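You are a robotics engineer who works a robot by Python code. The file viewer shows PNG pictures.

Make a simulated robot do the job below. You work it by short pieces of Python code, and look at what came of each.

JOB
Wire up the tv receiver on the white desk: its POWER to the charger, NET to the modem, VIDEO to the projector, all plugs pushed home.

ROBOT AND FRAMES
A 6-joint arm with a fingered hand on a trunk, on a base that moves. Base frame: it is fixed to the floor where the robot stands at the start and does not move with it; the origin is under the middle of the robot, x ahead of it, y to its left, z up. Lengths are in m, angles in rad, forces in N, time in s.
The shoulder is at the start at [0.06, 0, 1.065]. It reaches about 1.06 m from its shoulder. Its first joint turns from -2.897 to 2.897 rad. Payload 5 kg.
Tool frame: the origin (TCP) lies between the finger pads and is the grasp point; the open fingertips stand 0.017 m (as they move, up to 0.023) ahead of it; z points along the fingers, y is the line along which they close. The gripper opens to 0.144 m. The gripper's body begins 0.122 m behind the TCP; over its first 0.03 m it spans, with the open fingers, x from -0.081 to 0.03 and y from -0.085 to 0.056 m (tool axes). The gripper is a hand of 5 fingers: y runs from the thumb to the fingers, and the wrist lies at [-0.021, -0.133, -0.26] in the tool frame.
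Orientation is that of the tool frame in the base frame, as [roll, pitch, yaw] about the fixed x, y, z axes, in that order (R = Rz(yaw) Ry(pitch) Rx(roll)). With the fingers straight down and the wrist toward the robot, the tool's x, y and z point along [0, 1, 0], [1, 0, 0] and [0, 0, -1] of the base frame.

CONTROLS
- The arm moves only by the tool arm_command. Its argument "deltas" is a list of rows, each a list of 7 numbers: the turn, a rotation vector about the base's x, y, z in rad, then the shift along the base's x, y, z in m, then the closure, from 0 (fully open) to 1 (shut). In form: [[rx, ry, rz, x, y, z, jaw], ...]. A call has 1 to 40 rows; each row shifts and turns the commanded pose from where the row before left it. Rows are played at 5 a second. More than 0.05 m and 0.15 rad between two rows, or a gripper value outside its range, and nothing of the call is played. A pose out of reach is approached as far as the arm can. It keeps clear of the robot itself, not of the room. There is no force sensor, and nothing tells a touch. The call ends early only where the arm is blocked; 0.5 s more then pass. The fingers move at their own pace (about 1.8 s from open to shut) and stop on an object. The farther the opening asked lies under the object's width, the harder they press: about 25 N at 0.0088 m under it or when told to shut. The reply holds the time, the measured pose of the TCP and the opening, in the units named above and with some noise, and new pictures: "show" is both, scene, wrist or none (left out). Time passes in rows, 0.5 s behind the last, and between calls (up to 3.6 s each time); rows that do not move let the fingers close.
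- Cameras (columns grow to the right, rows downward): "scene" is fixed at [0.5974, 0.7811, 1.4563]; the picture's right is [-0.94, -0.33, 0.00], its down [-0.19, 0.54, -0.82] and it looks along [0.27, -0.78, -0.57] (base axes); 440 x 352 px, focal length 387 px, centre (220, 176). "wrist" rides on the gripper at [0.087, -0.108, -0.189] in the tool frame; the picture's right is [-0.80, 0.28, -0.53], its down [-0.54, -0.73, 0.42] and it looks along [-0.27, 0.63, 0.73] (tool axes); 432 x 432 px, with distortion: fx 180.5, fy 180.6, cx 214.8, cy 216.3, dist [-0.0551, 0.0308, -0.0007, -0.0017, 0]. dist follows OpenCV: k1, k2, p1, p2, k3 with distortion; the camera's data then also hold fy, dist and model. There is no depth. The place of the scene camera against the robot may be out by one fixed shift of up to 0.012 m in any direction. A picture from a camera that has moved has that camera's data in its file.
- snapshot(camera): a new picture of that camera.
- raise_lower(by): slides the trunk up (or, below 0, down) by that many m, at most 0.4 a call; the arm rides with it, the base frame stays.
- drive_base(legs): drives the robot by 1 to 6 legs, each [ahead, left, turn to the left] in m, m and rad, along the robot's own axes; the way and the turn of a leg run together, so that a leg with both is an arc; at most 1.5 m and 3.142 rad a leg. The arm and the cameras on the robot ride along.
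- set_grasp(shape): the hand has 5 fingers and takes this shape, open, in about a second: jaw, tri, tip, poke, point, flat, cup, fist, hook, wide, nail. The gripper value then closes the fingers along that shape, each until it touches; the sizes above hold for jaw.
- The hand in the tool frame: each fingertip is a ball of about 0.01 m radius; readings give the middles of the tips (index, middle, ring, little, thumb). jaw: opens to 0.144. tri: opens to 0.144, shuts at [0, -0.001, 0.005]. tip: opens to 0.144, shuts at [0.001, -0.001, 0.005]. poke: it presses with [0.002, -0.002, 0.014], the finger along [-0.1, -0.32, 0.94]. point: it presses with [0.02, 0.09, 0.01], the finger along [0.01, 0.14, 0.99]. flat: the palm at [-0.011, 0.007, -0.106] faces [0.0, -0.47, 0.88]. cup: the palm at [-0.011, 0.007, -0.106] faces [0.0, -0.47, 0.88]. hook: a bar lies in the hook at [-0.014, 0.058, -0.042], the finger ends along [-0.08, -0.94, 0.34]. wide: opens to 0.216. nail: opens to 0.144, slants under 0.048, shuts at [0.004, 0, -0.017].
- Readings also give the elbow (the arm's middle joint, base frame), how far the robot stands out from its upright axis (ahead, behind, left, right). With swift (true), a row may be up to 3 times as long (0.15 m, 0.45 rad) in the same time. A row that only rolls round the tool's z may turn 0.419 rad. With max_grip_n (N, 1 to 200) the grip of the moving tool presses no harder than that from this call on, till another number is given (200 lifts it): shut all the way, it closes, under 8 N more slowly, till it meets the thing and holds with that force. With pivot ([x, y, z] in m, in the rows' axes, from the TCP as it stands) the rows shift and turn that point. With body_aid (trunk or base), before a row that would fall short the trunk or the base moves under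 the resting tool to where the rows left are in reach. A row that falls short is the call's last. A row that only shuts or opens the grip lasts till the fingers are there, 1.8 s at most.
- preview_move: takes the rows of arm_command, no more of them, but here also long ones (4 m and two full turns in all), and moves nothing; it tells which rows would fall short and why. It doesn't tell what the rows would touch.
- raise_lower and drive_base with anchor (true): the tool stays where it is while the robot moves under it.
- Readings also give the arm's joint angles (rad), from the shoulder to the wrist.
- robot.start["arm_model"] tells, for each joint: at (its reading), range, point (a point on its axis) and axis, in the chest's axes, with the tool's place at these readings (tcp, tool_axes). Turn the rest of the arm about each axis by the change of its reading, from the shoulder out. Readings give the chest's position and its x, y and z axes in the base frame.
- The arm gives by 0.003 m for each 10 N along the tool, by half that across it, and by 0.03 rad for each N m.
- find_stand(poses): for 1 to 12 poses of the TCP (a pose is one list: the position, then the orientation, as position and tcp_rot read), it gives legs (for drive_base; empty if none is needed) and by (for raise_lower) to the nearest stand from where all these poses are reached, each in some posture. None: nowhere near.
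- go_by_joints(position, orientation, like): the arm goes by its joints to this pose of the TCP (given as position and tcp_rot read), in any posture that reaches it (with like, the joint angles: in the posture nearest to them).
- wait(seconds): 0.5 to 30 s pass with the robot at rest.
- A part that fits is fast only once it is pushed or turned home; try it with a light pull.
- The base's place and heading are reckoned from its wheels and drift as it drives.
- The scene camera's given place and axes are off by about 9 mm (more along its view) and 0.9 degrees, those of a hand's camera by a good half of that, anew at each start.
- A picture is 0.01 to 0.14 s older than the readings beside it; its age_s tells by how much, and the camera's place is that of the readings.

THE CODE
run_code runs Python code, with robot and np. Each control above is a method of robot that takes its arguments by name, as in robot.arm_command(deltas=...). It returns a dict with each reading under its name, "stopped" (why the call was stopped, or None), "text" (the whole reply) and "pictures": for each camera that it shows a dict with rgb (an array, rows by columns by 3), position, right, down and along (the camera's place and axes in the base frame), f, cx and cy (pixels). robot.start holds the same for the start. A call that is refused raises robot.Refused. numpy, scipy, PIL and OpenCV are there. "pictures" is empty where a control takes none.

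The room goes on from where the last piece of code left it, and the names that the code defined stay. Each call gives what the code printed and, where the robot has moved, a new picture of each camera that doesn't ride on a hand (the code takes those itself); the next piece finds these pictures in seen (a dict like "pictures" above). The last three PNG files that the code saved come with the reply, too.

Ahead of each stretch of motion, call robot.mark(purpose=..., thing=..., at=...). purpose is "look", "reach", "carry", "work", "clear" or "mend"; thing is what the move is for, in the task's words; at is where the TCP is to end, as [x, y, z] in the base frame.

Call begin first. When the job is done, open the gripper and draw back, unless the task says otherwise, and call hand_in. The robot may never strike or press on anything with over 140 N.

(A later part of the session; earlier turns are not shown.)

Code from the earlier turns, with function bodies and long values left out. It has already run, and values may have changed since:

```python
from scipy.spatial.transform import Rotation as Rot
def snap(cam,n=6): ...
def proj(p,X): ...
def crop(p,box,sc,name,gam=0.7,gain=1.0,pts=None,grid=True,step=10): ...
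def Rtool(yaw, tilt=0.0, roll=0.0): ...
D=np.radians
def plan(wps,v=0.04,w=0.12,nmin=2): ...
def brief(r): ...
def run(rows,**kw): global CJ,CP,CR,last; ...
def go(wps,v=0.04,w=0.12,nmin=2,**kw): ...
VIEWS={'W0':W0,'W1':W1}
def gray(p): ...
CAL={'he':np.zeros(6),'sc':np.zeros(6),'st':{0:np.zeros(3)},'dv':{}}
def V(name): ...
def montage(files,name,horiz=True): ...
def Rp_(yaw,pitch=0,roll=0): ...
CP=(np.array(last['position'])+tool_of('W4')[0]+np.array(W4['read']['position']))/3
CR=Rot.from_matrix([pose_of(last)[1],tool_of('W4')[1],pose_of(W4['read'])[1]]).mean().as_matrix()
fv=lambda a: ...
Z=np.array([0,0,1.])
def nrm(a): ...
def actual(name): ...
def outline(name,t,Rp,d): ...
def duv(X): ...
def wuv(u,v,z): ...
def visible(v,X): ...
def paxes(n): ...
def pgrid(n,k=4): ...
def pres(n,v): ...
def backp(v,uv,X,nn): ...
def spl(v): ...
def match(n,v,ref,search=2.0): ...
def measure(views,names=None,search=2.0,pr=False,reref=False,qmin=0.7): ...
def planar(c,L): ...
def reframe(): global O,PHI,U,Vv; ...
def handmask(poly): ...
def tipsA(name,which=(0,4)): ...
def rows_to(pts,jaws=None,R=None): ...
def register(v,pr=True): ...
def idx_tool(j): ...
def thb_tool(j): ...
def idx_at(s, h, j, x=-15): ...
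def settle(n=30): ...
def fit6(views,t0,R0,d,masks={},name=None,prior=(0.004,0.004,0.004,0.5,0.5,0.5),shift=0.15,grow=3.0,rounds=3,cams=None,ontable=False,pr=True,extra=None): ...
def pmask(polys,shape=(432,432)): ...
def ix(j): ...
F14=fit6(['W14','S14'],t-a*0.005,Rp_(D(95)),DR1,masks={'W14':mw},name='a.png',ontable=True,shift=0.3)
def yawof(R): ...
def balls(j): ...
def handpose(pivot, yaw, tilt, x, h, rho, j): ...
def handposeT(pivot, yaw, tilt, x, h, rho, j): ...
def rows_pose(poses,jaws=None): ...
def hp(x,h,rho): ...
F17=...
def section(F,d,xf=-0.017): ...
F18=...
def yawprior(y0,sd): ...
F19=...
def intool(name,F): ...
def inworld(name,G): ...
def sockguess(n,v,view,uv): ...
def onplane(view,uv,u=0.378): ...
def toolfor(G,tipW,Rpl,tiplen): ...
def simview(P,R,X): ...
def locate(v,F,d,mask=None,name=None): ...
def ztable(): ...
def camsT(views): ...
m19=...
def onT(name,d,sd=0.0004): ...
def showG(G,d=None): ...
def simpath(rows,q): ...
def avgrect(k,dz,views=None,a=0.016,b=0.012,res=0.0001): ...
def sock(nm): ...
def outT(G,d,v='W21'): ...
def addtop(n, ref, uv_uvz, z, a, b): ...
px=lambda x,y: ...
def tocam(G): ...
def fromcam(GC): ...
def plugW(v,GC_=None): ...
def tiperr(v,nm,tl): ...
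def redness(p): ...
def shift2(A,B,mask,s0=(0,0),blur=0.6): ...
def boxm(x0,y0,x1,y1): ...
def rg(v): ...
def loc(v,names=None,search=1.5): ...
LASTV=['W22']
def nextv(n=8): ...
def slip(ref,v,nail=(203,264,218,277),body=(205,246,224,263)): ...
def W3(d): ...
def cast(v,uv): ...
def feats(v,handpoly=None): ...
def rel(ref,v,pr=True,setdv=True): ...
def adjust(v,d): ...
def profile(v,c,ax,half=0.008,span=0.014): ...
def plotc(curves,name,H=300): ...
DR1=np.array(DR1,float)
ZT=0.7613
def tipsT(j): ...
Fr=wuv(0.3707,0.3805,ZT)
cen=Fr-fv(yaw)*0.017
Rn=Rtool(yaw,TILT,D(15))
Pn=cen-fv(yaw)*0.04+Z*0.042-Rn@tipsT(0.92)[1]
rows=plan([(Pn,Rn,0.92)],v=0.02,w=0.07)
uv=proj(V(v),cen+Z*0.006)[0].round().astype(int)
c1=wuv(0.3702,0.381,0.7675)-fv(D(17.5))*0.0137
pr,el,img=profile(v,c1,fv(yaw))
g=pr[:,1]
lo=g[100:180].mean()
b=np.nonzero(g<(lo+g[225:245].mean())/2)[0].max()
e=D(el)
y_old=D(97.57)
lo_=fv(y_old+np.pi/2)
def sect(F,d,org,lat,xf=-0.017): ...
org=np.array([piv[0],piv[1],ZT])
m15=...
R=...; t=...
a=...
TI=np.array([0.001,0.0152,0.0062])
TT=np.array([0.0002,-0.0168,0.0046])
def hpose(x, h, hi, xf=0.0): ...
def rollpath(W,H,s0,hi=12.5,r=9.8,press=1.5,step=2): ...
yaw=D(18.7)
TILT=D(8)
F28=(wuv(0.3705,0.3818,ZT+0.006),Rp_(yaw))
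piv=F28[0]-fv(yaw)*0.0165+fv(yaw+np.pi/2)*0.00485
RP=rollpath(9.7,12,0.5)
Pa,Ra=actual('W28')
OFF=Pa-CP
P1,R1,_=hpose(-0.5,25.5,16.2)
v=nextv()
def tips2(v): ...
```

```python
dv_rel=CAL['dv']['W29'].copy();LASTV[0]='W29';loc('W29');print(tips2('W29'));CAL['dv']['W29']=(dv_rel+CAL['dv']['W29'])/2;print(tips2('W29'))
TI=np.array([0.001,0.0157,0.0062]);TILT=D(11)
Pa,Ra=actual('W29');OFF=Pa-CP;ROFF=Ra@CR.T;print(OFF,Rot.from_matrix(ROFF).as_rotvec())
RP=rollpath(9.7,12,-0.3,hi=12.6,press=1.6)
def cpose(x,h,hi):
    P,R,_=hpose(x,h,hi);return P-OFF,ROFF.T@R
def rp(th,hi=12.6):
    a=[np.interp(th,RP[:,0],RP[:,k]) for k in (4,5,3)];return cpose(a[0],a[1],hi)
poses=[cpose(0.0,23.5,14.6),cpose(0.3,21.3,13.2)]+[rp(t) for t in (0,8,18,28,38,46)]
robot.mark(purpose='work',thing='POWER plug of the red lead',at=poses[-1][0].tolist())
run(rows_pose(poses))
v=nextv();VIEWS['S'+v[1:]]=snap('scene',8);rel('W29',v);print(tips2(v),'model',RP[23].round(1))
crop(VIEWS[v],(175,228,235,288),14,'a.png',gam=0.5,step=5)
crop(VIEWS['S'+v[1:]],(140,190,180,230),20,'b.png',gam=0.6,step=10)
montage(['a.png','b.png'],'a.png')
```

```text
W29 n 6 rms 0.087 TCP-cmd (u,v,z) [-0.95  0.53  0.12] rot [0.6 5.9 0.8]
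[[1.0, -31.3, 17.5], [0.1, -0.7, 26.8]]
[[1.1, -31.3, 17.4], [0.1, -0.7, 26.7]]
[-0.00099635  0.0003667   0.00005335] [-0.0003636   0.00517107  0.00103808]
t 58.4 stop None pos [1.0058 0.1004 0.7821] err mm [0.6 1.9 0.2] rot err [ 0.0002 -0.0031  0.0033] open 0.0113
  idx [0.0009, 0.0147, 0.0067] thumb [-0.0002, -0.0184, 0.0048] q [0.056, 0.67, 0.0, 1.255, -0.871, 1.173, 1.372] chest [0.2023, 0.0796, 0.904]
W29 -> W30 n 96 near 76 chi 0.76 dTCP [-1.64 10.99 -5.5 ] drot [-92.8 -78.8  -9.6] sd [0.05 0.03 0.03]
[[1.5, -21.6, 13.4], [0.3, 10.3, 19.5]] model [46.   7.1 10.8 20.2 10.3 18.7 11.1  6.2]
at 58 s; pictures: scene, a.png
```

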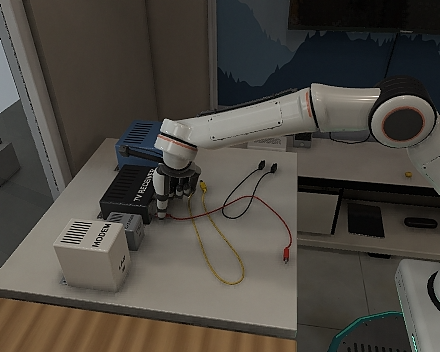

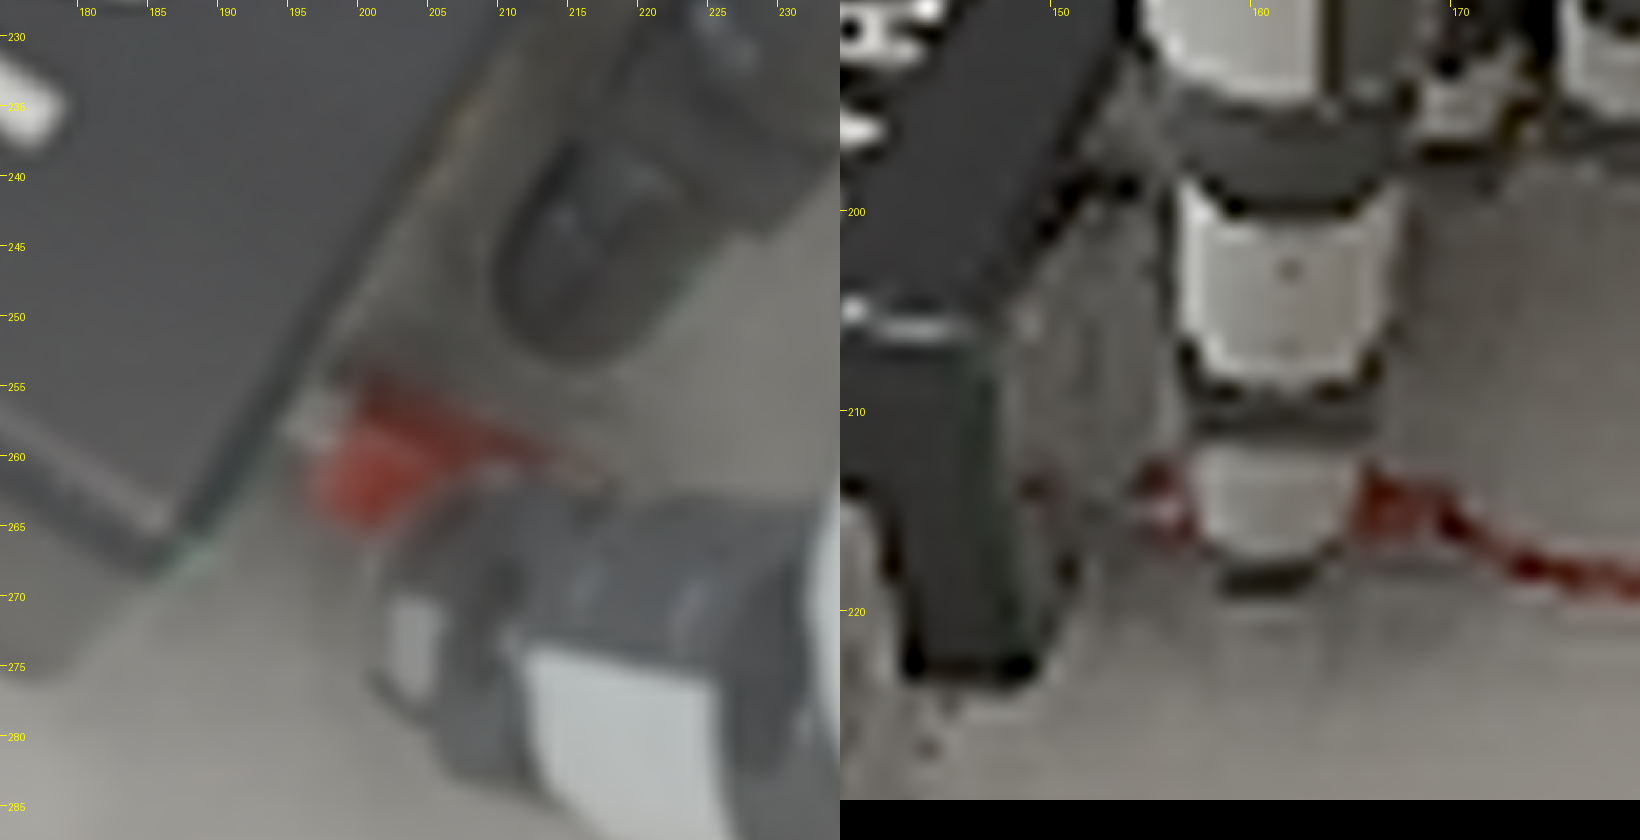

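```python
def plugat(th,W,H,xf=0.0165,x0=0):
    th=D(th);c=np.array([-W/2*np.cos(th)+H/2*np.sin(th),W/2*np.sin(th)+H/2*np.cos(th)])
    return piv+fv(yaw)*xf+fv(yaw+np.pi/2)*(c[0]+x0)+Z*c[1],Rp_(yaw,0,-th)
m30=pmask([[(199,285),(200,270),(203,264),(207,261),(215,260.5),(240,260.5),(240,300),(199,300)],[(207,235),(240,235),(240,255),(210,255)],[(170,240),(204,240),(193,258),(184,272),(170,272)]])
for th in (30,46,60):
    t,R,c=fit6(['W30'],*plugat(th,0.0097,0.012),DR1,masks={'W30':m30},ontable=True,shift=0.02,prior=(0.002,0.004,0.004,0.3,0.01,0.1),name='a.png' if th==46 else None)
    print('  ',sect((t,R),DR1,piv,fv(yaw+np.pi/2)).tolist())
print(shift2(gray(VIEWS['W29']),gray(VIEWS['W30']),boxm(203,268,218,281)))
crop(VIEWS['W30'],(185,240,225,280),20,'b.png',gam=0.5,step=5,pts=outline('W30',*plugat(46,0.0097,0.012),DR1))
```

```text
front [1.0177 0.1118 0.7696] roll -39.5 pitch-up 1.3 yaw 16.9 shifts [[-0.0, 0.0]] cost 34.4 sd mm [0.29 0.35 0.52] deg [2.4 0.6 1.8]
   [[-6.1, 6.4], [1.4, 0.2], [9.0, 9.5], [1.6, 15.6]]
front [1.0177 0.1118 0.7698] roll -39.9 pitch-up 1.7 yaw 16.9 shifts [[0.0, 0.0]] cost 33.9 sd mm [0.31 0.23 0.62] deg [2.6 0.6 1.9]
   [[-6.0, 6.5], [1.4, 0.3], [9.1, 9.5], [1.7, 15.7]]
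front [1.0178 0.1119 0.7701] roll -40.0 pitch-up 2.3 yaw 16.7 shifts [[0.0, 0.0]] cost 34.6 sd mm [0.32 0.21 0.62] deg [2.4 0.6 1.9]
   [[-5.9, 6.6], [1.5, 0.4], [9.2, 9.6], [1.8, 15.8]]
(array([-0.22,  1.45]), np.float64(0.992))
at 58 s; pictures: a.png, b.png
```

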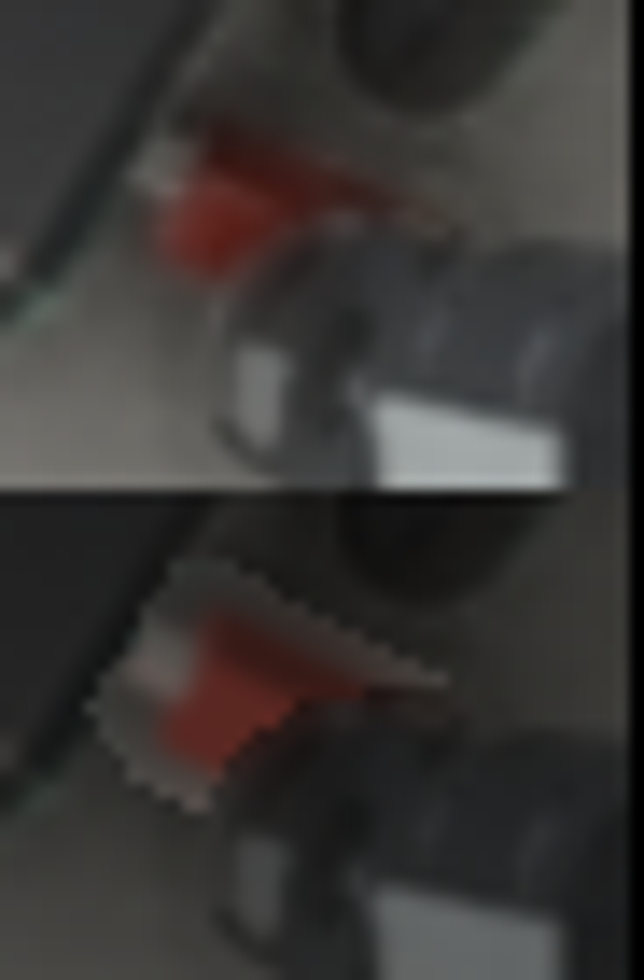

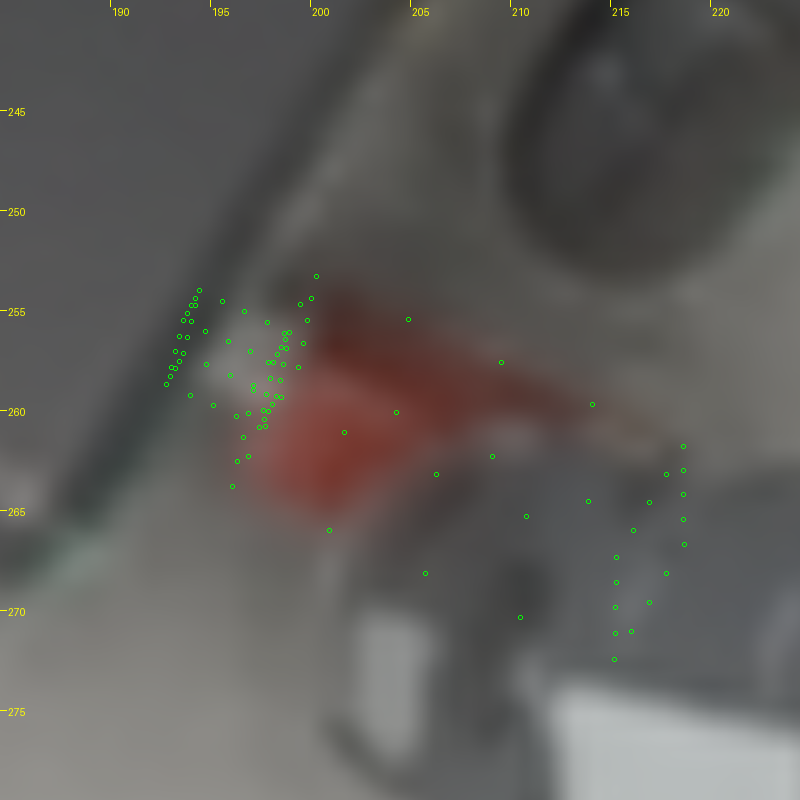

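```python
RP=rollpath(9.7,12,-1.6,hi=12.4,press=1.8);print(RP[23::3].round(1))
def rp(th,hi=12.4,dx=0.5):
    a=[np.interp(th,RP[:,0],RP[:,k]) for k in (4,5,3)];return cpose(a[0]+dx,a[1],hi)
poses=[rp(54),rp(62),rp(70,dx=0.3),rp(77,dx=0.1),rp(83,dx=-0.2),rp(88,dx=-0.5)]
robot.mark(purpose='work',thing='POWER plug of the red lead',at=poses[-1][0].tolist())
run(rows_pose(poses))
v=nextv();VIEWS['S'+v[1:]]=snap('scene',8);rel('W30',v);print(tips2(v))
print(shift2(gray(VIEWS['W29']),gray(VIEWS[v]),boxm(203,268,218,281)))
crop(VIEWS[v],(185,238,230,283),18,'a.png',gam=0.5,step=5)
crop(VIEWS['S'+v[1:]],(140,195,180,235),20,'b.png',gam=0.6,step=10)
montage(['a.png','b.png'],'a.png')
```

```text
[[46.   5.4 11.9 19.  11.3 17.4  9.3  5.3]
 [52.   6.2 13.4 18.3 12.6 16.7  8.   4.5]
 [58.   7.  14.8 17.5 13.9 15.9  6.5  3.9]
 [64.   7.7 16.2 16.5 15.3 14.9  4.7  3.4]
 [70.   8.4 17.6 15.3 16.6 13.9  2.7  2.9]
 [76.   9.  19.  14.  17.8 12.6  0.4  2.6]
 [82.   9.6 20.3 12.5 19.  11.2 -2.3  2.3]
 [88.   9.7 21.4 10.8 20.1  9.6 -5.3  2.1]]
t 60.1 stop None pos [1.0021 0.1089 0.7803] err mm [0.2 0.5 2.8] rot err [ 0.0034 -0.0027  0.0008] open 0.0112
  idx [0.0014, 0.0159, 0.0063] thumb [-0.0003, -0.0161, 0.0034] q [-0.066, 0.674, 0.0, 1.347, -1.246, 1.229, 1.653] chest [0.202, 0.0798, 0.9041]
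W30 -> W31 n 66 near 66 chi 0.55 dTCP [-1.4  10.67 -2.15] drot [-270.9  -40.4   -4.5] sd [0.11 0.06 0.1 ]
[[1.5, -12.5, 15.5], [0.5, 19.9, 12.8]]
(array([0.44, 0.2 ]), np.float64(0.965))
at 60 s; pictures: scene, a.png
```

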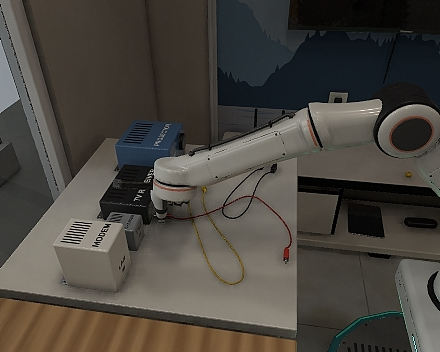

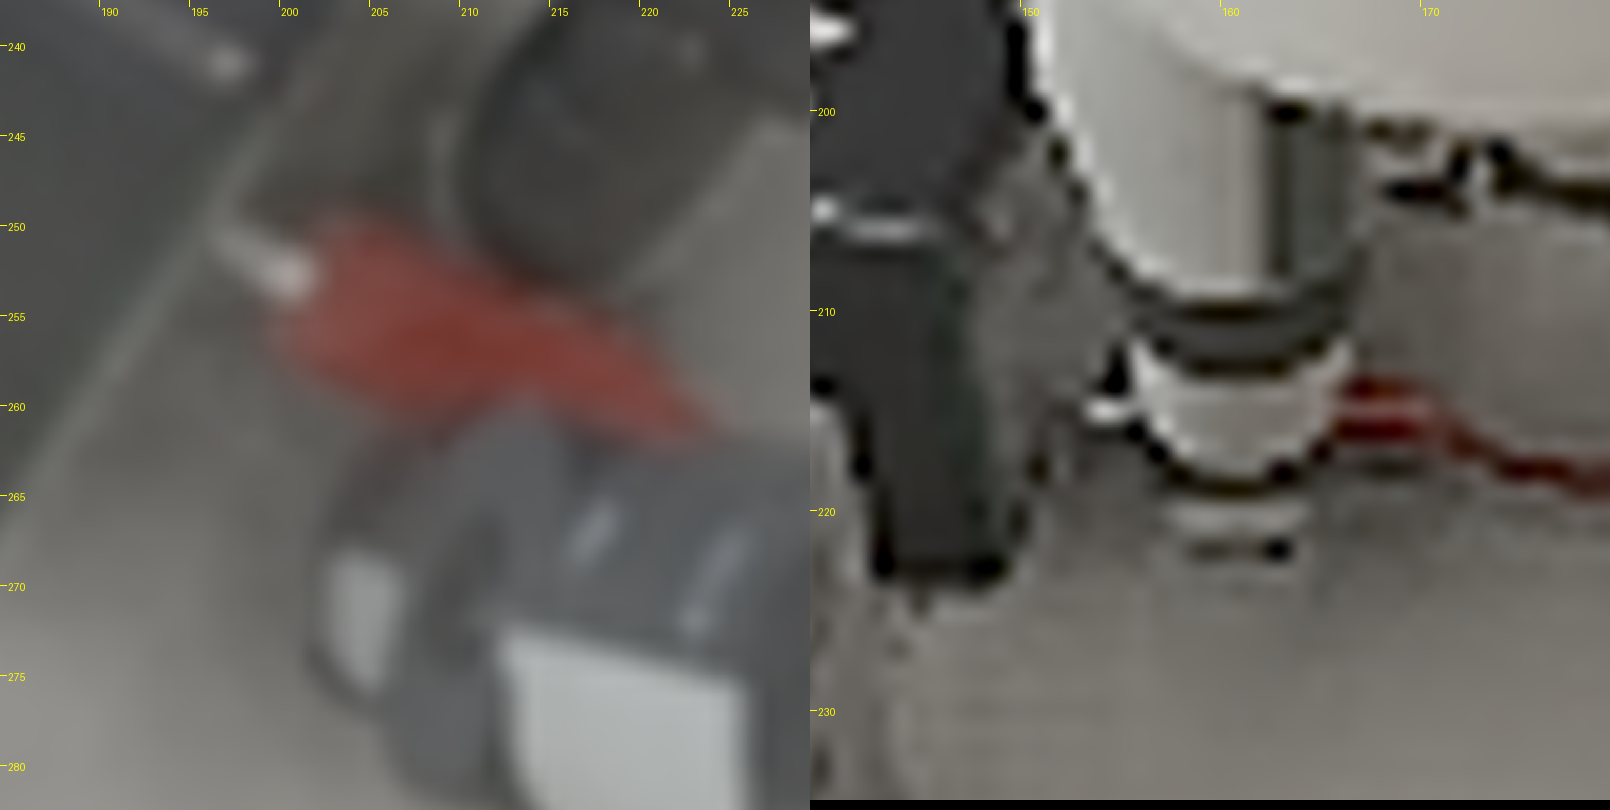

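```python
m31=pmask([[(199,285),(201,268),(204,262),(209,260),(213,257.5),(217,259.5),(220,262),(240,260.5),(240,300),(199,300)],[(208,235),(240,235),(240,243),(226,247),(220,254.5),(214,255),(209,251)],[(170,236),(203,236),(195,251),(186,267),(170,272)]])
for th,x0 in ((0,0.006),(30,0.003),(60,0),(90,-0.002)):
    t,R,c=fit6(['W31'],*plugat(th,0.0097,0.012,x0=x0),DR1,masks={'W31':m31},ontable=True,shift=0.02,prior=(0.004,0.006,0.006,0.3,0.05,0.15),name='t%d.png'%th)
    print('  ',sect((t,R),DR1,piv,fv(yaw+np.pi/2)).tolist(),(t-piv)@fv(yaw))
montage(['t0.png','t30.png','t60.png','t90.png'],'a.png')
```

```text
front [1.0173 0.1124 0.7687] roll -20.6 pitch-up 0.3 yaw 20.2 shifts [[-0.0, 0.0]] cost 37.0 sd mm [0.36 0.5  0.54] deg [4.2 2.2 1.4]
   [[-5.5, 3.4], [3.6, -0.0], [7.8, 11.2], [-1.2, 14.6]] 0.01566488848484295
front [1.0175 0.1125 0.7697] roll -29.3 pitch-up 1.8 yaw 20.6 shifts [[-0.0, -0.0]] cost 34.1 sd mm [0.37 0.42 0.65] deg [4.4 2.3 0.9]
   [[-6.0, 5.0], [2.4, 0.3], [8.3, 10.8], [-0.2, 15.5]] 0.015857854808438203
front [1.0169 0.1123 0.769 ] roll -42.8 pitch-up -0.5 yaw 21.6 shifts [[-0.0, -0.0]] cost 40.0 sd mm [0.2  0.34 0.59] deg [2.7 2.4 1.1]
   [[-6.8, 6.7], [0.3, 0.2], [8.4, 9.0], [1.3, 15.5]] 0.015245890103784895
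front [1.0165 0.1154 0.7667] roll -83.6 pitch-up -6.1 yaw 25.6 shifts [[-0.0, -0.0]] cost 169.6 sd mm [0.15 0.49 0.44] deg [2.9 1.1 1.5]
   [[-3.7, 11.4], [-2.7, 1.8], [9.1, 3.2], [8.2, 12.7]] 0.015792374837524947
at 60 s; pictures: none, as the robot has not moved
```

```python
JR=0.955
TI=np.array([0.001,0.0157-0.0025,0.0062]);TT=np.array([0.0002,-0.0168+0.0025,0.0046])
piv=piv+fv(yaw+np.pi/2)*0.001
P1,R1=cpose(-0.3,32,22.6)
robot.mark(purpose='mend',thing='POWER plug of the red lead',at=P1.tolist())
Pm,Rm=cpose(14,27,26)
rows=plan([(CP+Z*0.008,CR,0.92,0.008),(Pm,Rm,0.92,0.012),(P1,R1,0.92)],v=0.012,w=0.1)
for i,r_ in enumerate(rows): r_[6]=0.92 if i<3 else JR
print(len(rows));run(rows)
last=robot.wait(seconds=0.6);brief(last)
v=nextv();VIEWS['S'+v[1:]]=snap('scene',8);rel('W30',v);print(tips2(v))
print('nail',shift2(gray(VIEWS['W29']),gray(VIEWS[v]),boxm(203,268,218,281),(0.5,-2)),'index',shift2(gray(VIEWS['W28']),gray(VIEWS[v]),boxm(212,232,226,250),(-0.5,1.5)))
crop(VIEWS[v],(180,238,230,288),16,'a1.png',gam=0.5,step=5,pts=outline(v,*plugat(0,0.0097,0.012),DR1))
crop(VIEWS['S'+v[1:]],(140,190,180,230),20,'a2.png',gam=0.6,step=10)
montage(['a1.png','a2.png'],'a.png')
```

```text
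7
t 61.9 stop None pos [1.0057 0.0932 0.7936] err mm [-1.9  1.6  0.3] rot err [ 0.004  -0.0014 -0.0011] open 0.0067
  idx [0.0006, 0.0129, 0.0054] thumb [0.0, -0.0137, 0.0041] q [0.127, 0.695, 0.0, 1.161, -0.679, 1.234, 1.175] chest [0.2025, 0.0795, 0.904]
t 62.5 stop None pos [1.0058 0.0932 0.7938] err mm [-1.8  1.6  0.5] rot err [ 0.0031 -0.0017  0.0017] open 0.0071
  idx [0.0006, 0.0129, 0.0054] thumb [0.0, -0.0145, 0.004] q [0.127, 0.693, 0.0, 1.161, -0.681, 1.232, 1.176] chest [0.2024, 0.0795, 0.904]
W30 -> W32 n 65 near 65 chi 0.49 dTCP [ 0.77 -6.74 10.96] drot [148.8  22.3  -0.5] sd [0.14 0.08 0.03]
[[1.3, -25.7, 23.0], [0.1, 0.2, 32.4]]
nail (array([ 0.52, -1.39]), np.float64(0.993)) index (array([11.71,  2.6 ]), np.float64(0.313))
at 62 s; pictures: scene, a.png
```

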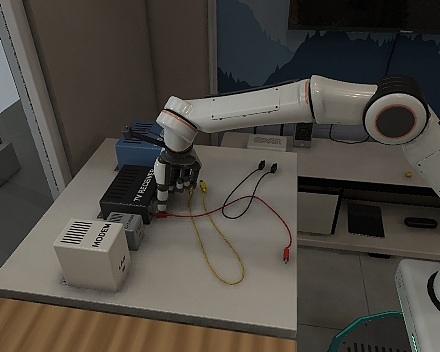

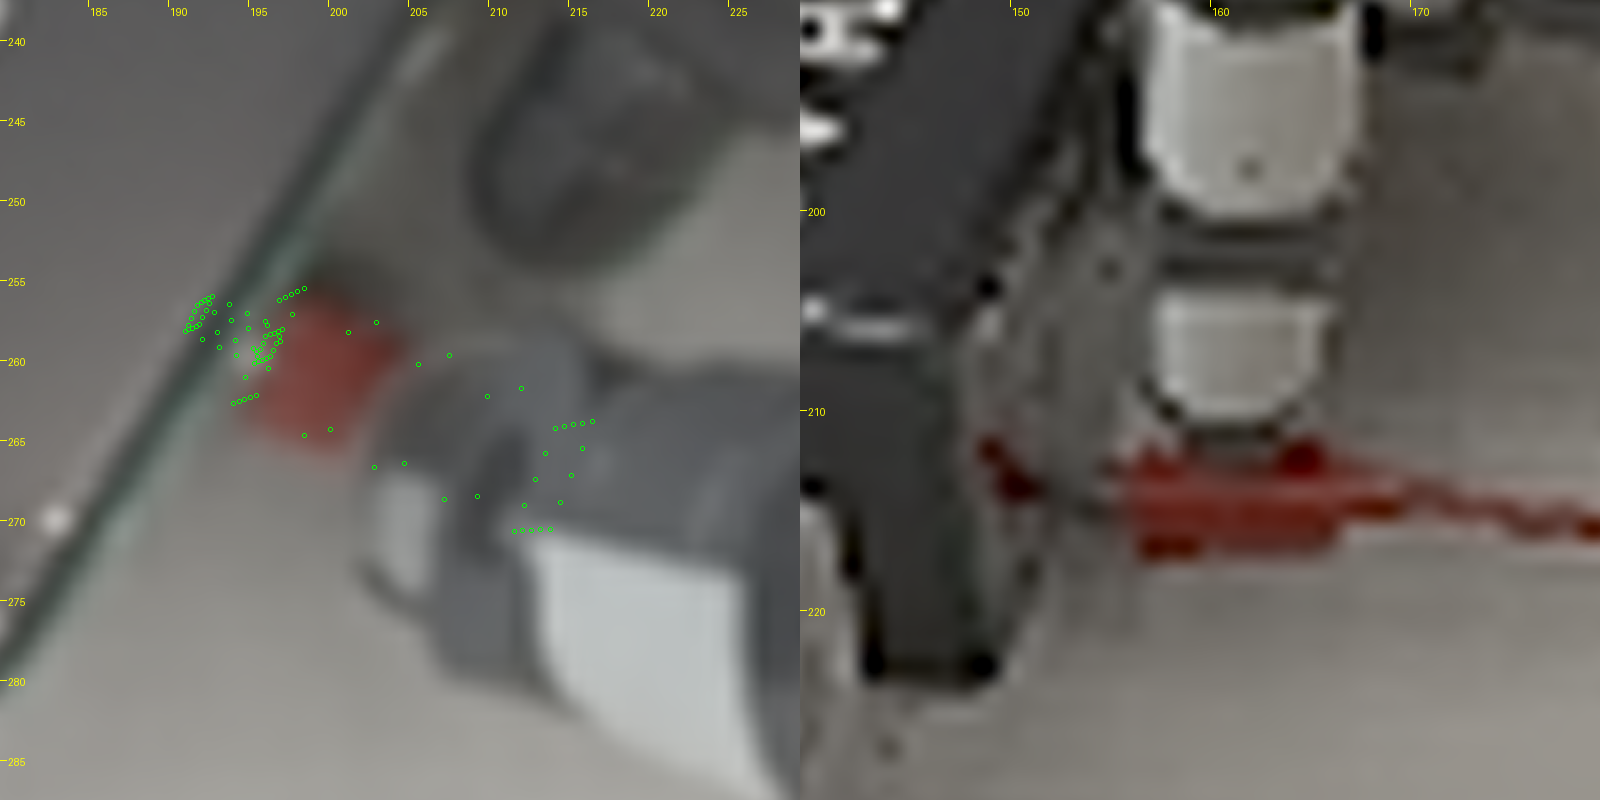

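```python
m32=pmask([[(200,285),(201,268),(203,262),(207,258),(215,257),(240,259),(240,300),(199,300)],[(207,235),(240,235),(240,256),(210,256)],[(170,240),(206,240),(194.5,257.5),(183,277),(170,277)]])
mS32=pmask([[(150,195),(175,195),(175,209),(165,212),(158,212),(150,209)],[(140,195),(152,195),(152,225),(140,225)]],(352,440))
for th in (0,25):
    t,R,c=fit6(['W32','S32'],*plugat(th,0.0097,0.012,x0=0.001),DR1,masks={'W32':m32,'S32':mS32},ontable=True,shift=0.3,prior=(0.004,0.006,0.006,0.3,0.02,0.1),name='f%d.png'%th)
    print('  ',sect((t,R),DR1,piv,fv(yaw+np.pi/2)).tolist(),(t-piv)@fv(yaw))
t,R,c=fit6(['W32'],*plugat(0,0.0097,0.012,x0=0.001),DR1,masks={'W32':m32},ontable=True,shift=0.02,prior=(0.004,0.006,0.006,0.001,0.01,0.03))
print('  ',sect((t,R),DR1,piv,fv(yaw+np.pi/2)).tolist(),(t-piv)@fv(yaw))
t,R,c=fit6(['W29'],*plugat(0,0.0097,0.012,x0=-0.001),DR1,masks={'W29':pmask([[(199,285),(200,270),(203,263),(207,260),(240,260.5),(240,300),(199,300)],[(170,240),(210,240),(199,258),(186,277),(170,277)]])},ontable=True,shift=0.02,prior=(0.004,0.006,0.006,0.001,0.01,0.03))
print('  W29',sect((t,R),DR1,piv,fv(yaw+np.pi/2)).tolist(),(t-piv)@fv(yaw))
```

```text
front [1.0191 0.109  0.7676] roll -3.1 pitch-up -0.5 yaw 22.7 shifts [[-0.05, 0.04], [-0.08, -0.17]] cost 49.4 sd mm [0.4  0.54 0.4 ] deg [2.9 1.  1.7]
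   [[-9.4, 0.7], [0.2, 0.2], [0.8, 12.1], [-8.8, 12.7]] 0.016218123668256212
front [1.0186 0.1092 0.7689] roll -44.2 pitch-up 0.1 yaw 18.5 shifts [[0.13, -0.13], [-0.02, 0.22]] cost 97.5 sd mm [0.46 0.37 0.32] deg [1.8 1.1 1. ]
   [[-10.4, 6.7], [-3.5, -0.1], [4.9, 8.5], [-2.0, 15.3]] 0.015880666532640714
front [1.0189 0.1093 0.7673] roll 0.0 pitch-up -0.0 yaw 19.4 shifts [[0.0, 0.0]] cost 27.8 sd mm [0.41 0.34 0.24] deg [0.1 0.6 1.4]
   [[-7.8, 0.0], [1.8, 0.0], [1.8, 12.0], [-7.8, 12.0]] 0.016178782196009912
front [1.0184 0.1066 0.7673] roll 0.0 pitch-up -0.0 yaw 19.0 shifts [[0.0, 0.0]] cost 13.9 sd mm [0.69 0.33 0.24] deg [0.1 0.6 1.6]
  W29 [[-10.1, 0.0], [-0.4, 0.0], [-0.4, 12.0], [-10.1, 12.0]] 0.014837404940296355
at 62 s; pictures: f0.png, f25.png
```

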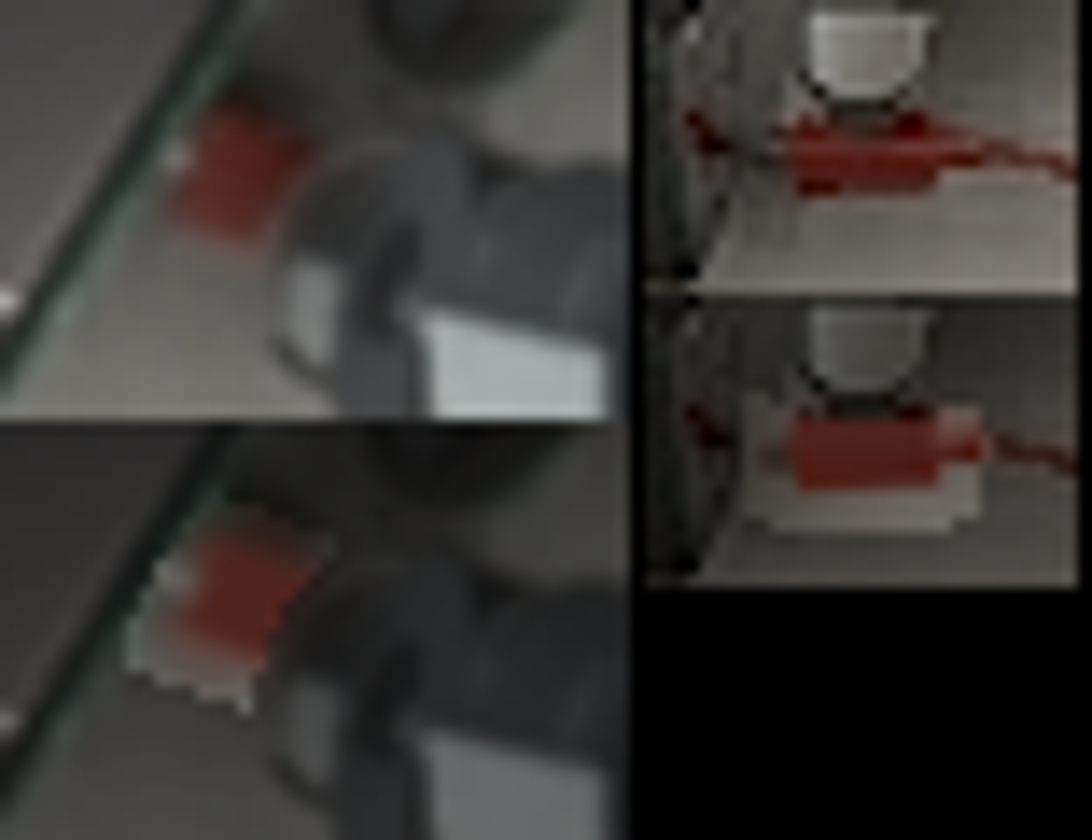

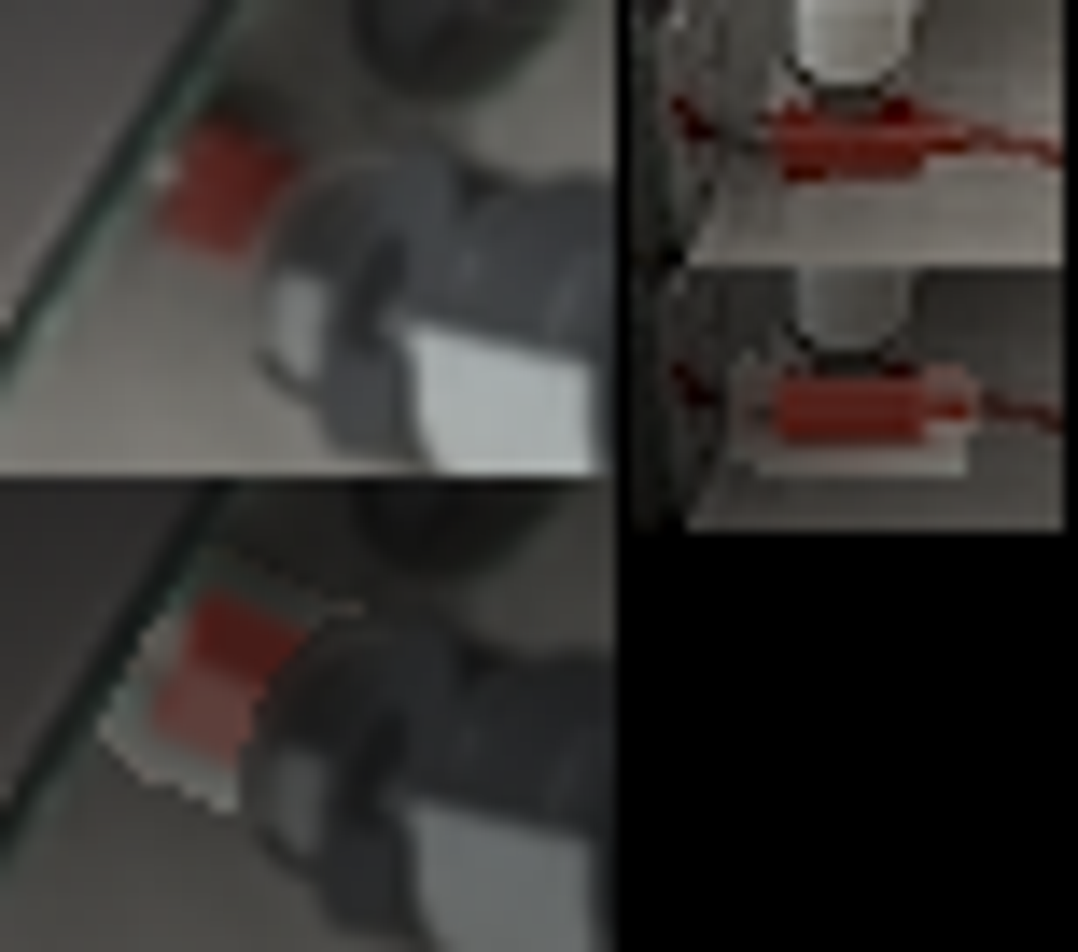

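```python
piv=piv+fv(yaw+np.pi/2)*0.0012;yaw=D(19.5)
TI=np.array([0.0008,0.0138,0.0060]);TT=np.array([0.0001,-0.0148,0.0044])
Pa,Ra=actual('W32');OFF=Pa-CP;ROFF=Ra@CR.T;print(OFF,Rot.from_matrix(ROFF).as_rotvec())
HI=12.8
RP=rollpath(9.7,12,0.0,hi=HI,press=1.3);print(RP[15::3].round(1))
def rp(th,hi=None,dx=0.):
    a=[np.interp(th,RP[:,0],RP[:,k]) for k in (4,5,3)];return cpose(a[0]+dx,a[1],hi or HI)
poses=[cpose(0.0,27,18.5),cpose(0.0,23,14.8),cpose(0.0,21,13.2)]+[rp(t) for t in (4,14,24,34,43,51,58,64)]
robot.mark(purpose='work',thing='POWER plug of the red lead',at=poses[-1][0].tolist())
run(rows_pose(poses))
v=nextv();VIEWS['S'+v[1:]]=snap('scene',8);rel('W30',v);print(tips2(v))
print('nail',shift2(gray(VIEWS['W32']),gray(VIEWS[v]),boxm(203,266,218,279),(0,1.)))
crop(VIEWS[v],(185,238,230,283),18,'a1.png',gam=0.5,step=5)
crop(VIEWS['S'+v[1:]],(140,195,180,235),20,'a2.png',gam=0.6,step=10)
montage(['a1.png','a2.png'],'a.png')
```

```text
[-0.00107154  0.00088783  0.00040399] [ 0.00235556 -0.00174313  0.00130109]
[[30.   5.   6.6 21.4  6.4 20.1 14.5  5.7]
 [36.   5.9  8.  21.1  7.8 19.8 14.   4.6]
 [42.   6.8  9.5 20.8  9.2 19.5 13.3  3.5]
 [48.   7.7 11.1 20.3 10.7 19.  12.3  2.5]
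 [54.   8.5 12.7 19.7 12.2 18.4 11.   1.7]
 [60.   9.2 14.3 18.9 13.8 17.7  9.4  0.9]
 [66.   9.7 16.  17.7 15.4 16.6  7.   0.2]
 [72.   9.7 17.5 16.5 16.8 15.5  4.6 -0.3]
 [78.   9.7 19.  15.1 18.2 14.1  1.8 -0.8]
 [84.   9.7 20.4 13.5 19.4 12.6 -1.4 -1.1]
 [90.   9.7 21.6 11.7 20.6 10.9 -5.  -1.3]]
t 64.9 stop None pos [1.0031 0.1069 0.7824] err mm [0.5 0.5 1.6] rot err [ 0.0014 -0.001   0.0033] open 0.0071
  idx [0.001, 0.0134, 0.0054] thumb [0.0, -0.0145, 0.004] q [0.026, 0.665, 0.0, 1.274, -0.93, 1.176, 1.41] chest [0.2023, 0.0798, 0.904]
W30 -> W33 n 91 near 67 chi 0.78 dTCP [-1.34  8.64 -0.57] drot [-45.5   0.5  13.3] sd [0.04 0.02 0.04]
[[1.0, -13.6, 13.8], [0.0, 14.7, 18.1]]
nail (array([0.21, 0.12]), np.float64(0.981))
at 65 s; pictures: scene, a.png
```

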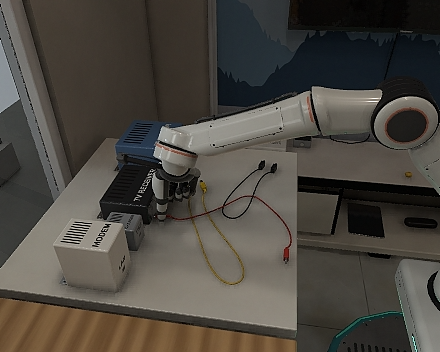

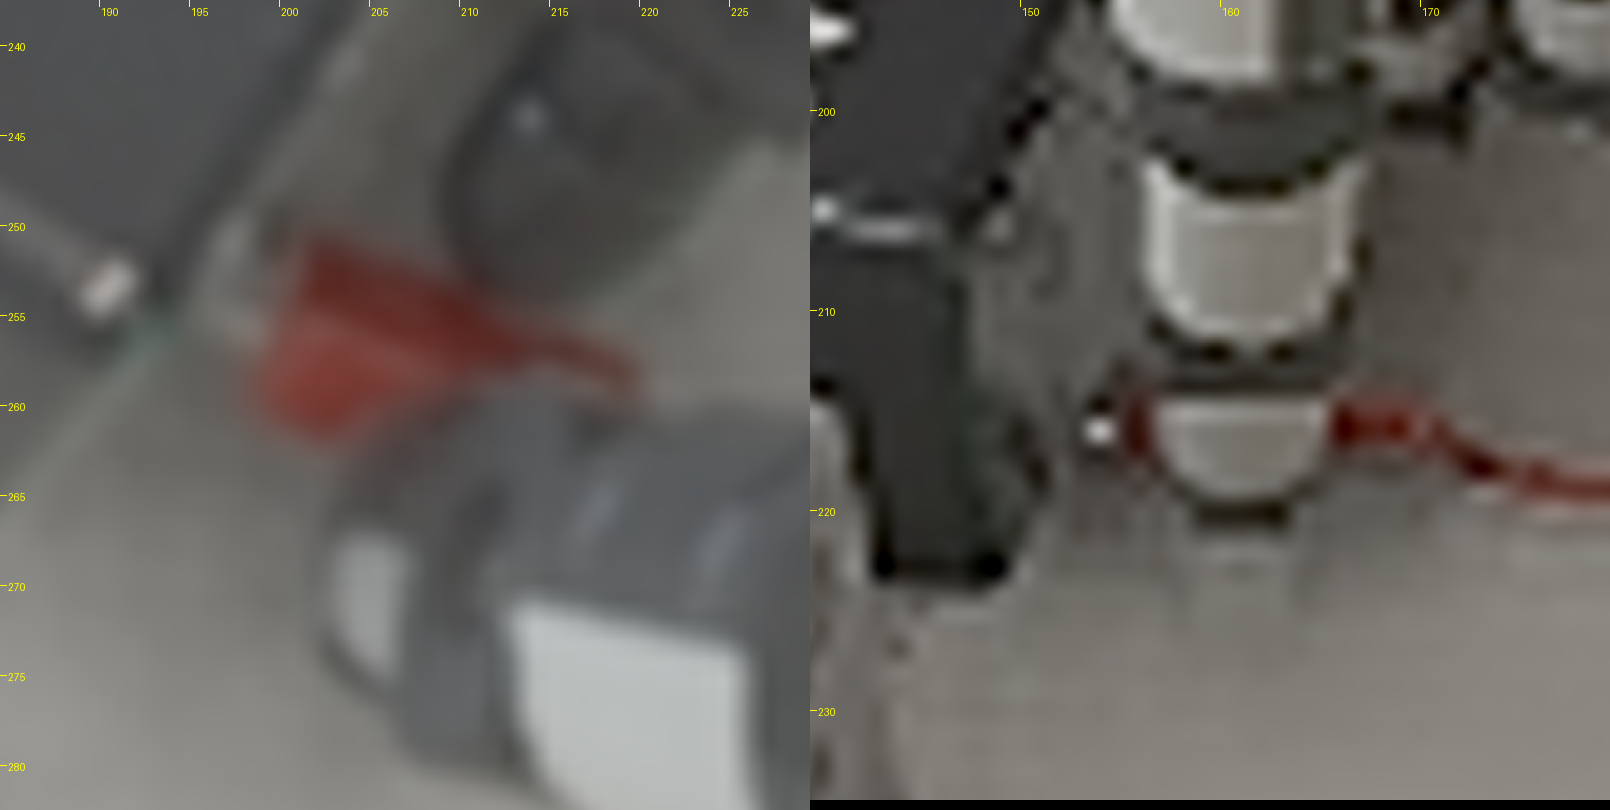

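```python
m33=pmask([[(200,285),(201,268),(204,262.5),(208,259.5),(213,257.8),(218,259.5),(240,259),(240,300),(199,300)],[(207.5,235),(240,235),(240,244),(226,247),(220,254.5),(214,255.3),(208.5,252)],[(170,236),(205,236),(196.5,253),(186,268),(170,272)]])
for th in (50,65,80):
    t,R,c=fit6(['W33'],*plugat(th,0.0097,0.012),DR1,masks={'W33':m33},ontable=True,shift=0.02,prior=(0.003,0.004,0.004,0.3,0.03,0.1),name='f.png' if th==65 else None)
    print('  ',sect((t,R),DR1,piv,fv(yaw+np.pi/2)).tolist(),(t-piv)@fv(yaw))
```

```text
front [1.0172 0.1153 0.7689] roll -47.0 pitch-up -1.0 yaw 21.0 shifts [[-0.0, 0.0]] cost 30.5 sd mm [0.36 0.27 0.47] deg [2.9 1.5 1.3]
   [[-6.1, 7.3], [0.4, 0.3], [9.2, 8.5], [2.6, 15.5]] 0.016484286479393654
front [1.0172 0.1152 0.7689] roll -47.5 pitch-up -1.0 yaw 20.8 shifts [[0.0, 0.0]] cost 31.2 sd mm [0.37 0.37 0.43] deg [2.9 1.5 1.5]
   [[-6.1, 7.4], [0.4, 0.3], [9.2, 8.4], [2.7, 15.5]] 0.01651051482661924
front [1.0162 0.12   0.7702] roll -79.8 pitch-up 6.6 yaw 16.6 shifts [[0.0, 0.0]] cost 37.9 sd mm [0.68 0.78 0.92] deg [4.1 1.5 3.6]
   [[0.8, 10.6], [2.5, 1.2], [14.3, 3.3], [12.6, 12.7]] 0.017139992872234205
at 65 s; pictures: f.png
```

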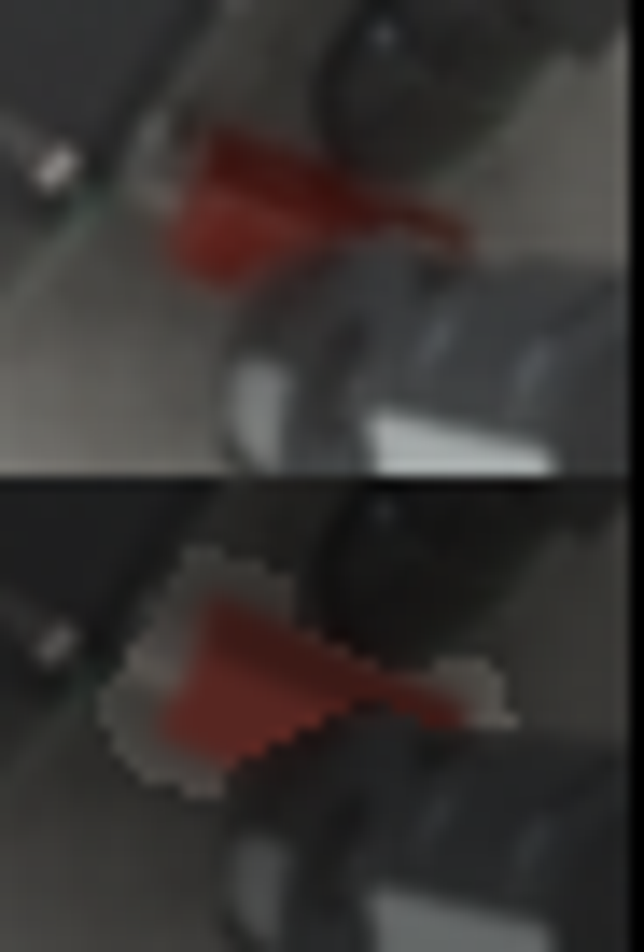

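```python
poses=[]
for x,h,hi,tl in [(16.2,15.8,12.6,10.3),(17.5,14.5,12.3,9.5),(18.6,13.2,12.0,8.7),(19.5,12.0,11.8,8.0),(19.9,11.5,11.6,8.0)]:
    TILT=D(tl);poses.append(cpose(x,h,hi))
robot.mark(purpose='work',thing='POWER plug of the red lead',at=poses[-1][0].tolist())
run(rows_pose(poses))
v=nextv();VIEWS['S'+v[1:]]=snap('scene',8);rel('W33',v);print(tips2(v))
print('nail',shift2(gray(VIEWS['W32']),gray(VIEWS[v]),boxm(203,266,218,279),(0,1.)))
crop(VIEWS[v],(185,238,230,283),18,'a1.png',gam=0.5,step=5)
crop(VIEWS['W33'],(185,238,230,283),18,'a2.png',gam=0.5,step=5)
montage(['a2.png','a1.png'],'a.png')
```

```text
t 66.5 stop None pos [1.0017 0.112  0.7806] err mm [0.8 0.2 3. ] rot err [-0.0021 -0.0029  0.0025] open 0.0076
  idx [0.0014, 0.0136, 0.006] thumb [0.0, -0.0145, 0.004] q [-0.047, 0.705, 0.0, 1.257, -1.148, 1.286, 1.482] chest [0.2022, 0.0796, 0.904]
W33 -> W34 n 75 near 61 chi 0.73 dTCP [-0.04  4.81 -1.36] drot [-165.4   27.4    1.4] sd [0.05 0.06 0.08]
[[1.5, -9.8, 14.5], [0.5, 18.9, 14.4]]
nail (array([ 0.27, -0.14]), np.float64(0.971))
at 67 s; pictures: scene, a.png
```

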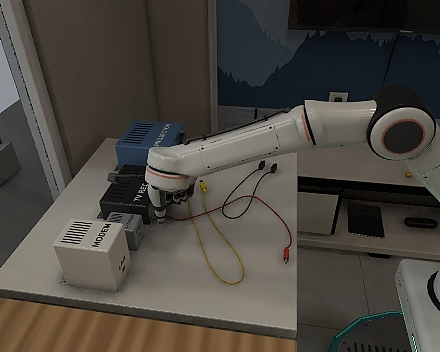

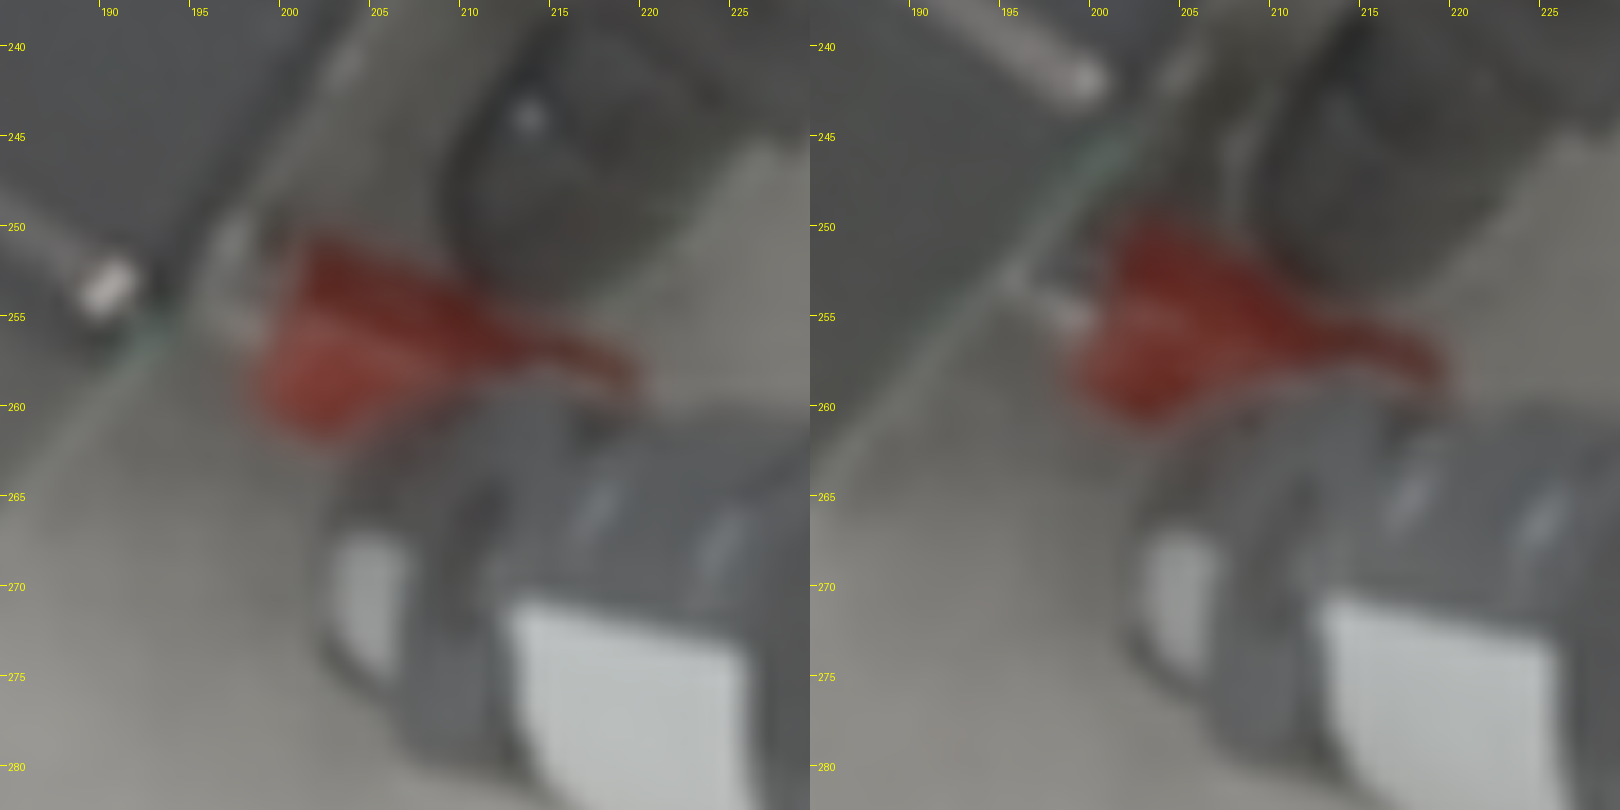

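```python
m34=pmask([[(200,285),(201,268),(204,262.5),(208,259.5),(213,257.8),(218,259.5),(240,259),(240,300),(199,300)],[(207.5,235),(240,235),(240,244),(226,247),(220,254.),(214,254.8),(208.5,251.5)],[(170,236),(209,236),(201,247),(195,254.5),(186,265),(170,272)]])
for th in (50,65,80):
    t,R,c=fit6(['W34'],*plugat(th,0.0097,0.012),DR1,masks={'W34':m34},ontable=True,shift=0.02,prior=(0.003,0.004,0.004,0.3,0.03,0.1),name='f.png' if th==65 else None)
    print('  ',sect((t,R),DR1,piv,fv(yaw+np.pi/2)).tolist(),(t-piv)@fv(yaw))
crop(VIEWS['W34'],(150,170,330,320),6,'a.png',gam=0.5,step=10)
crop(VIEWS['S34'],(120,150,210,240),11,'b.png',gam=0.6,step=10)
for v in ['W29','W30','W31','W32','W33','W34']: print(v,(np.array(VIEWS[v]['read']['position'])-actual(v)[0]).round(4))
```

```text
front [1.0163 0.118  0.7688] roll -51.1 pitch-up -0.7 yaw 22.0 shifts [[-0.0, 0.0]] cost 32.2 sd mm [0.36 0.24 0.51] deg [3.7 1.5 1.2]
   [[-3.6, 7.7], [2.4, 0.2], [11.8, 7.7], [5.7, 15.2]] 0.016580078300110393
front [1.0163 0.1179 0.7688] roll -52.5 pitch-up -0.6 yaw 21.5 shifts [[0.0, 0.0]] cost 32.3 sd mm [0.36 0.33 0.49] deg [3.9 1.5 1.3]
   [[-3.6, 7.8], [2.3, 0.2], [11.8, 7.5], [5.9, 15.1]] 0.016515584047848014
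front [1.0163 0.1177 0.7687] roll -54.2 pitch-up -0.0 yaw 21.3 shifts [[0.0, 0.0]] cost 33.5 sd mm [0.32 0.48 0.46] deg [4.1 1.5 1.6]
   [[-3.6, 7.8], [2.0, -0.0], [11.8, 7.0], [6.1, 14.9]] 0.016406402127550294
W29 [ 0.0015 -0.0007 -0.0005]
W30 [ 0.0013  0.0014 -0.0007]
W31 [ 0.0009 -0.0003 -0.0003]
W32 [-0.0007  0.0007  0.0001]
W33 [ 0.0015 -0.0003  0.0002]
W34 [ 0.001   0.0001 -0.0003]
at 67 s; pictures: f.png, a.png, b.png
```

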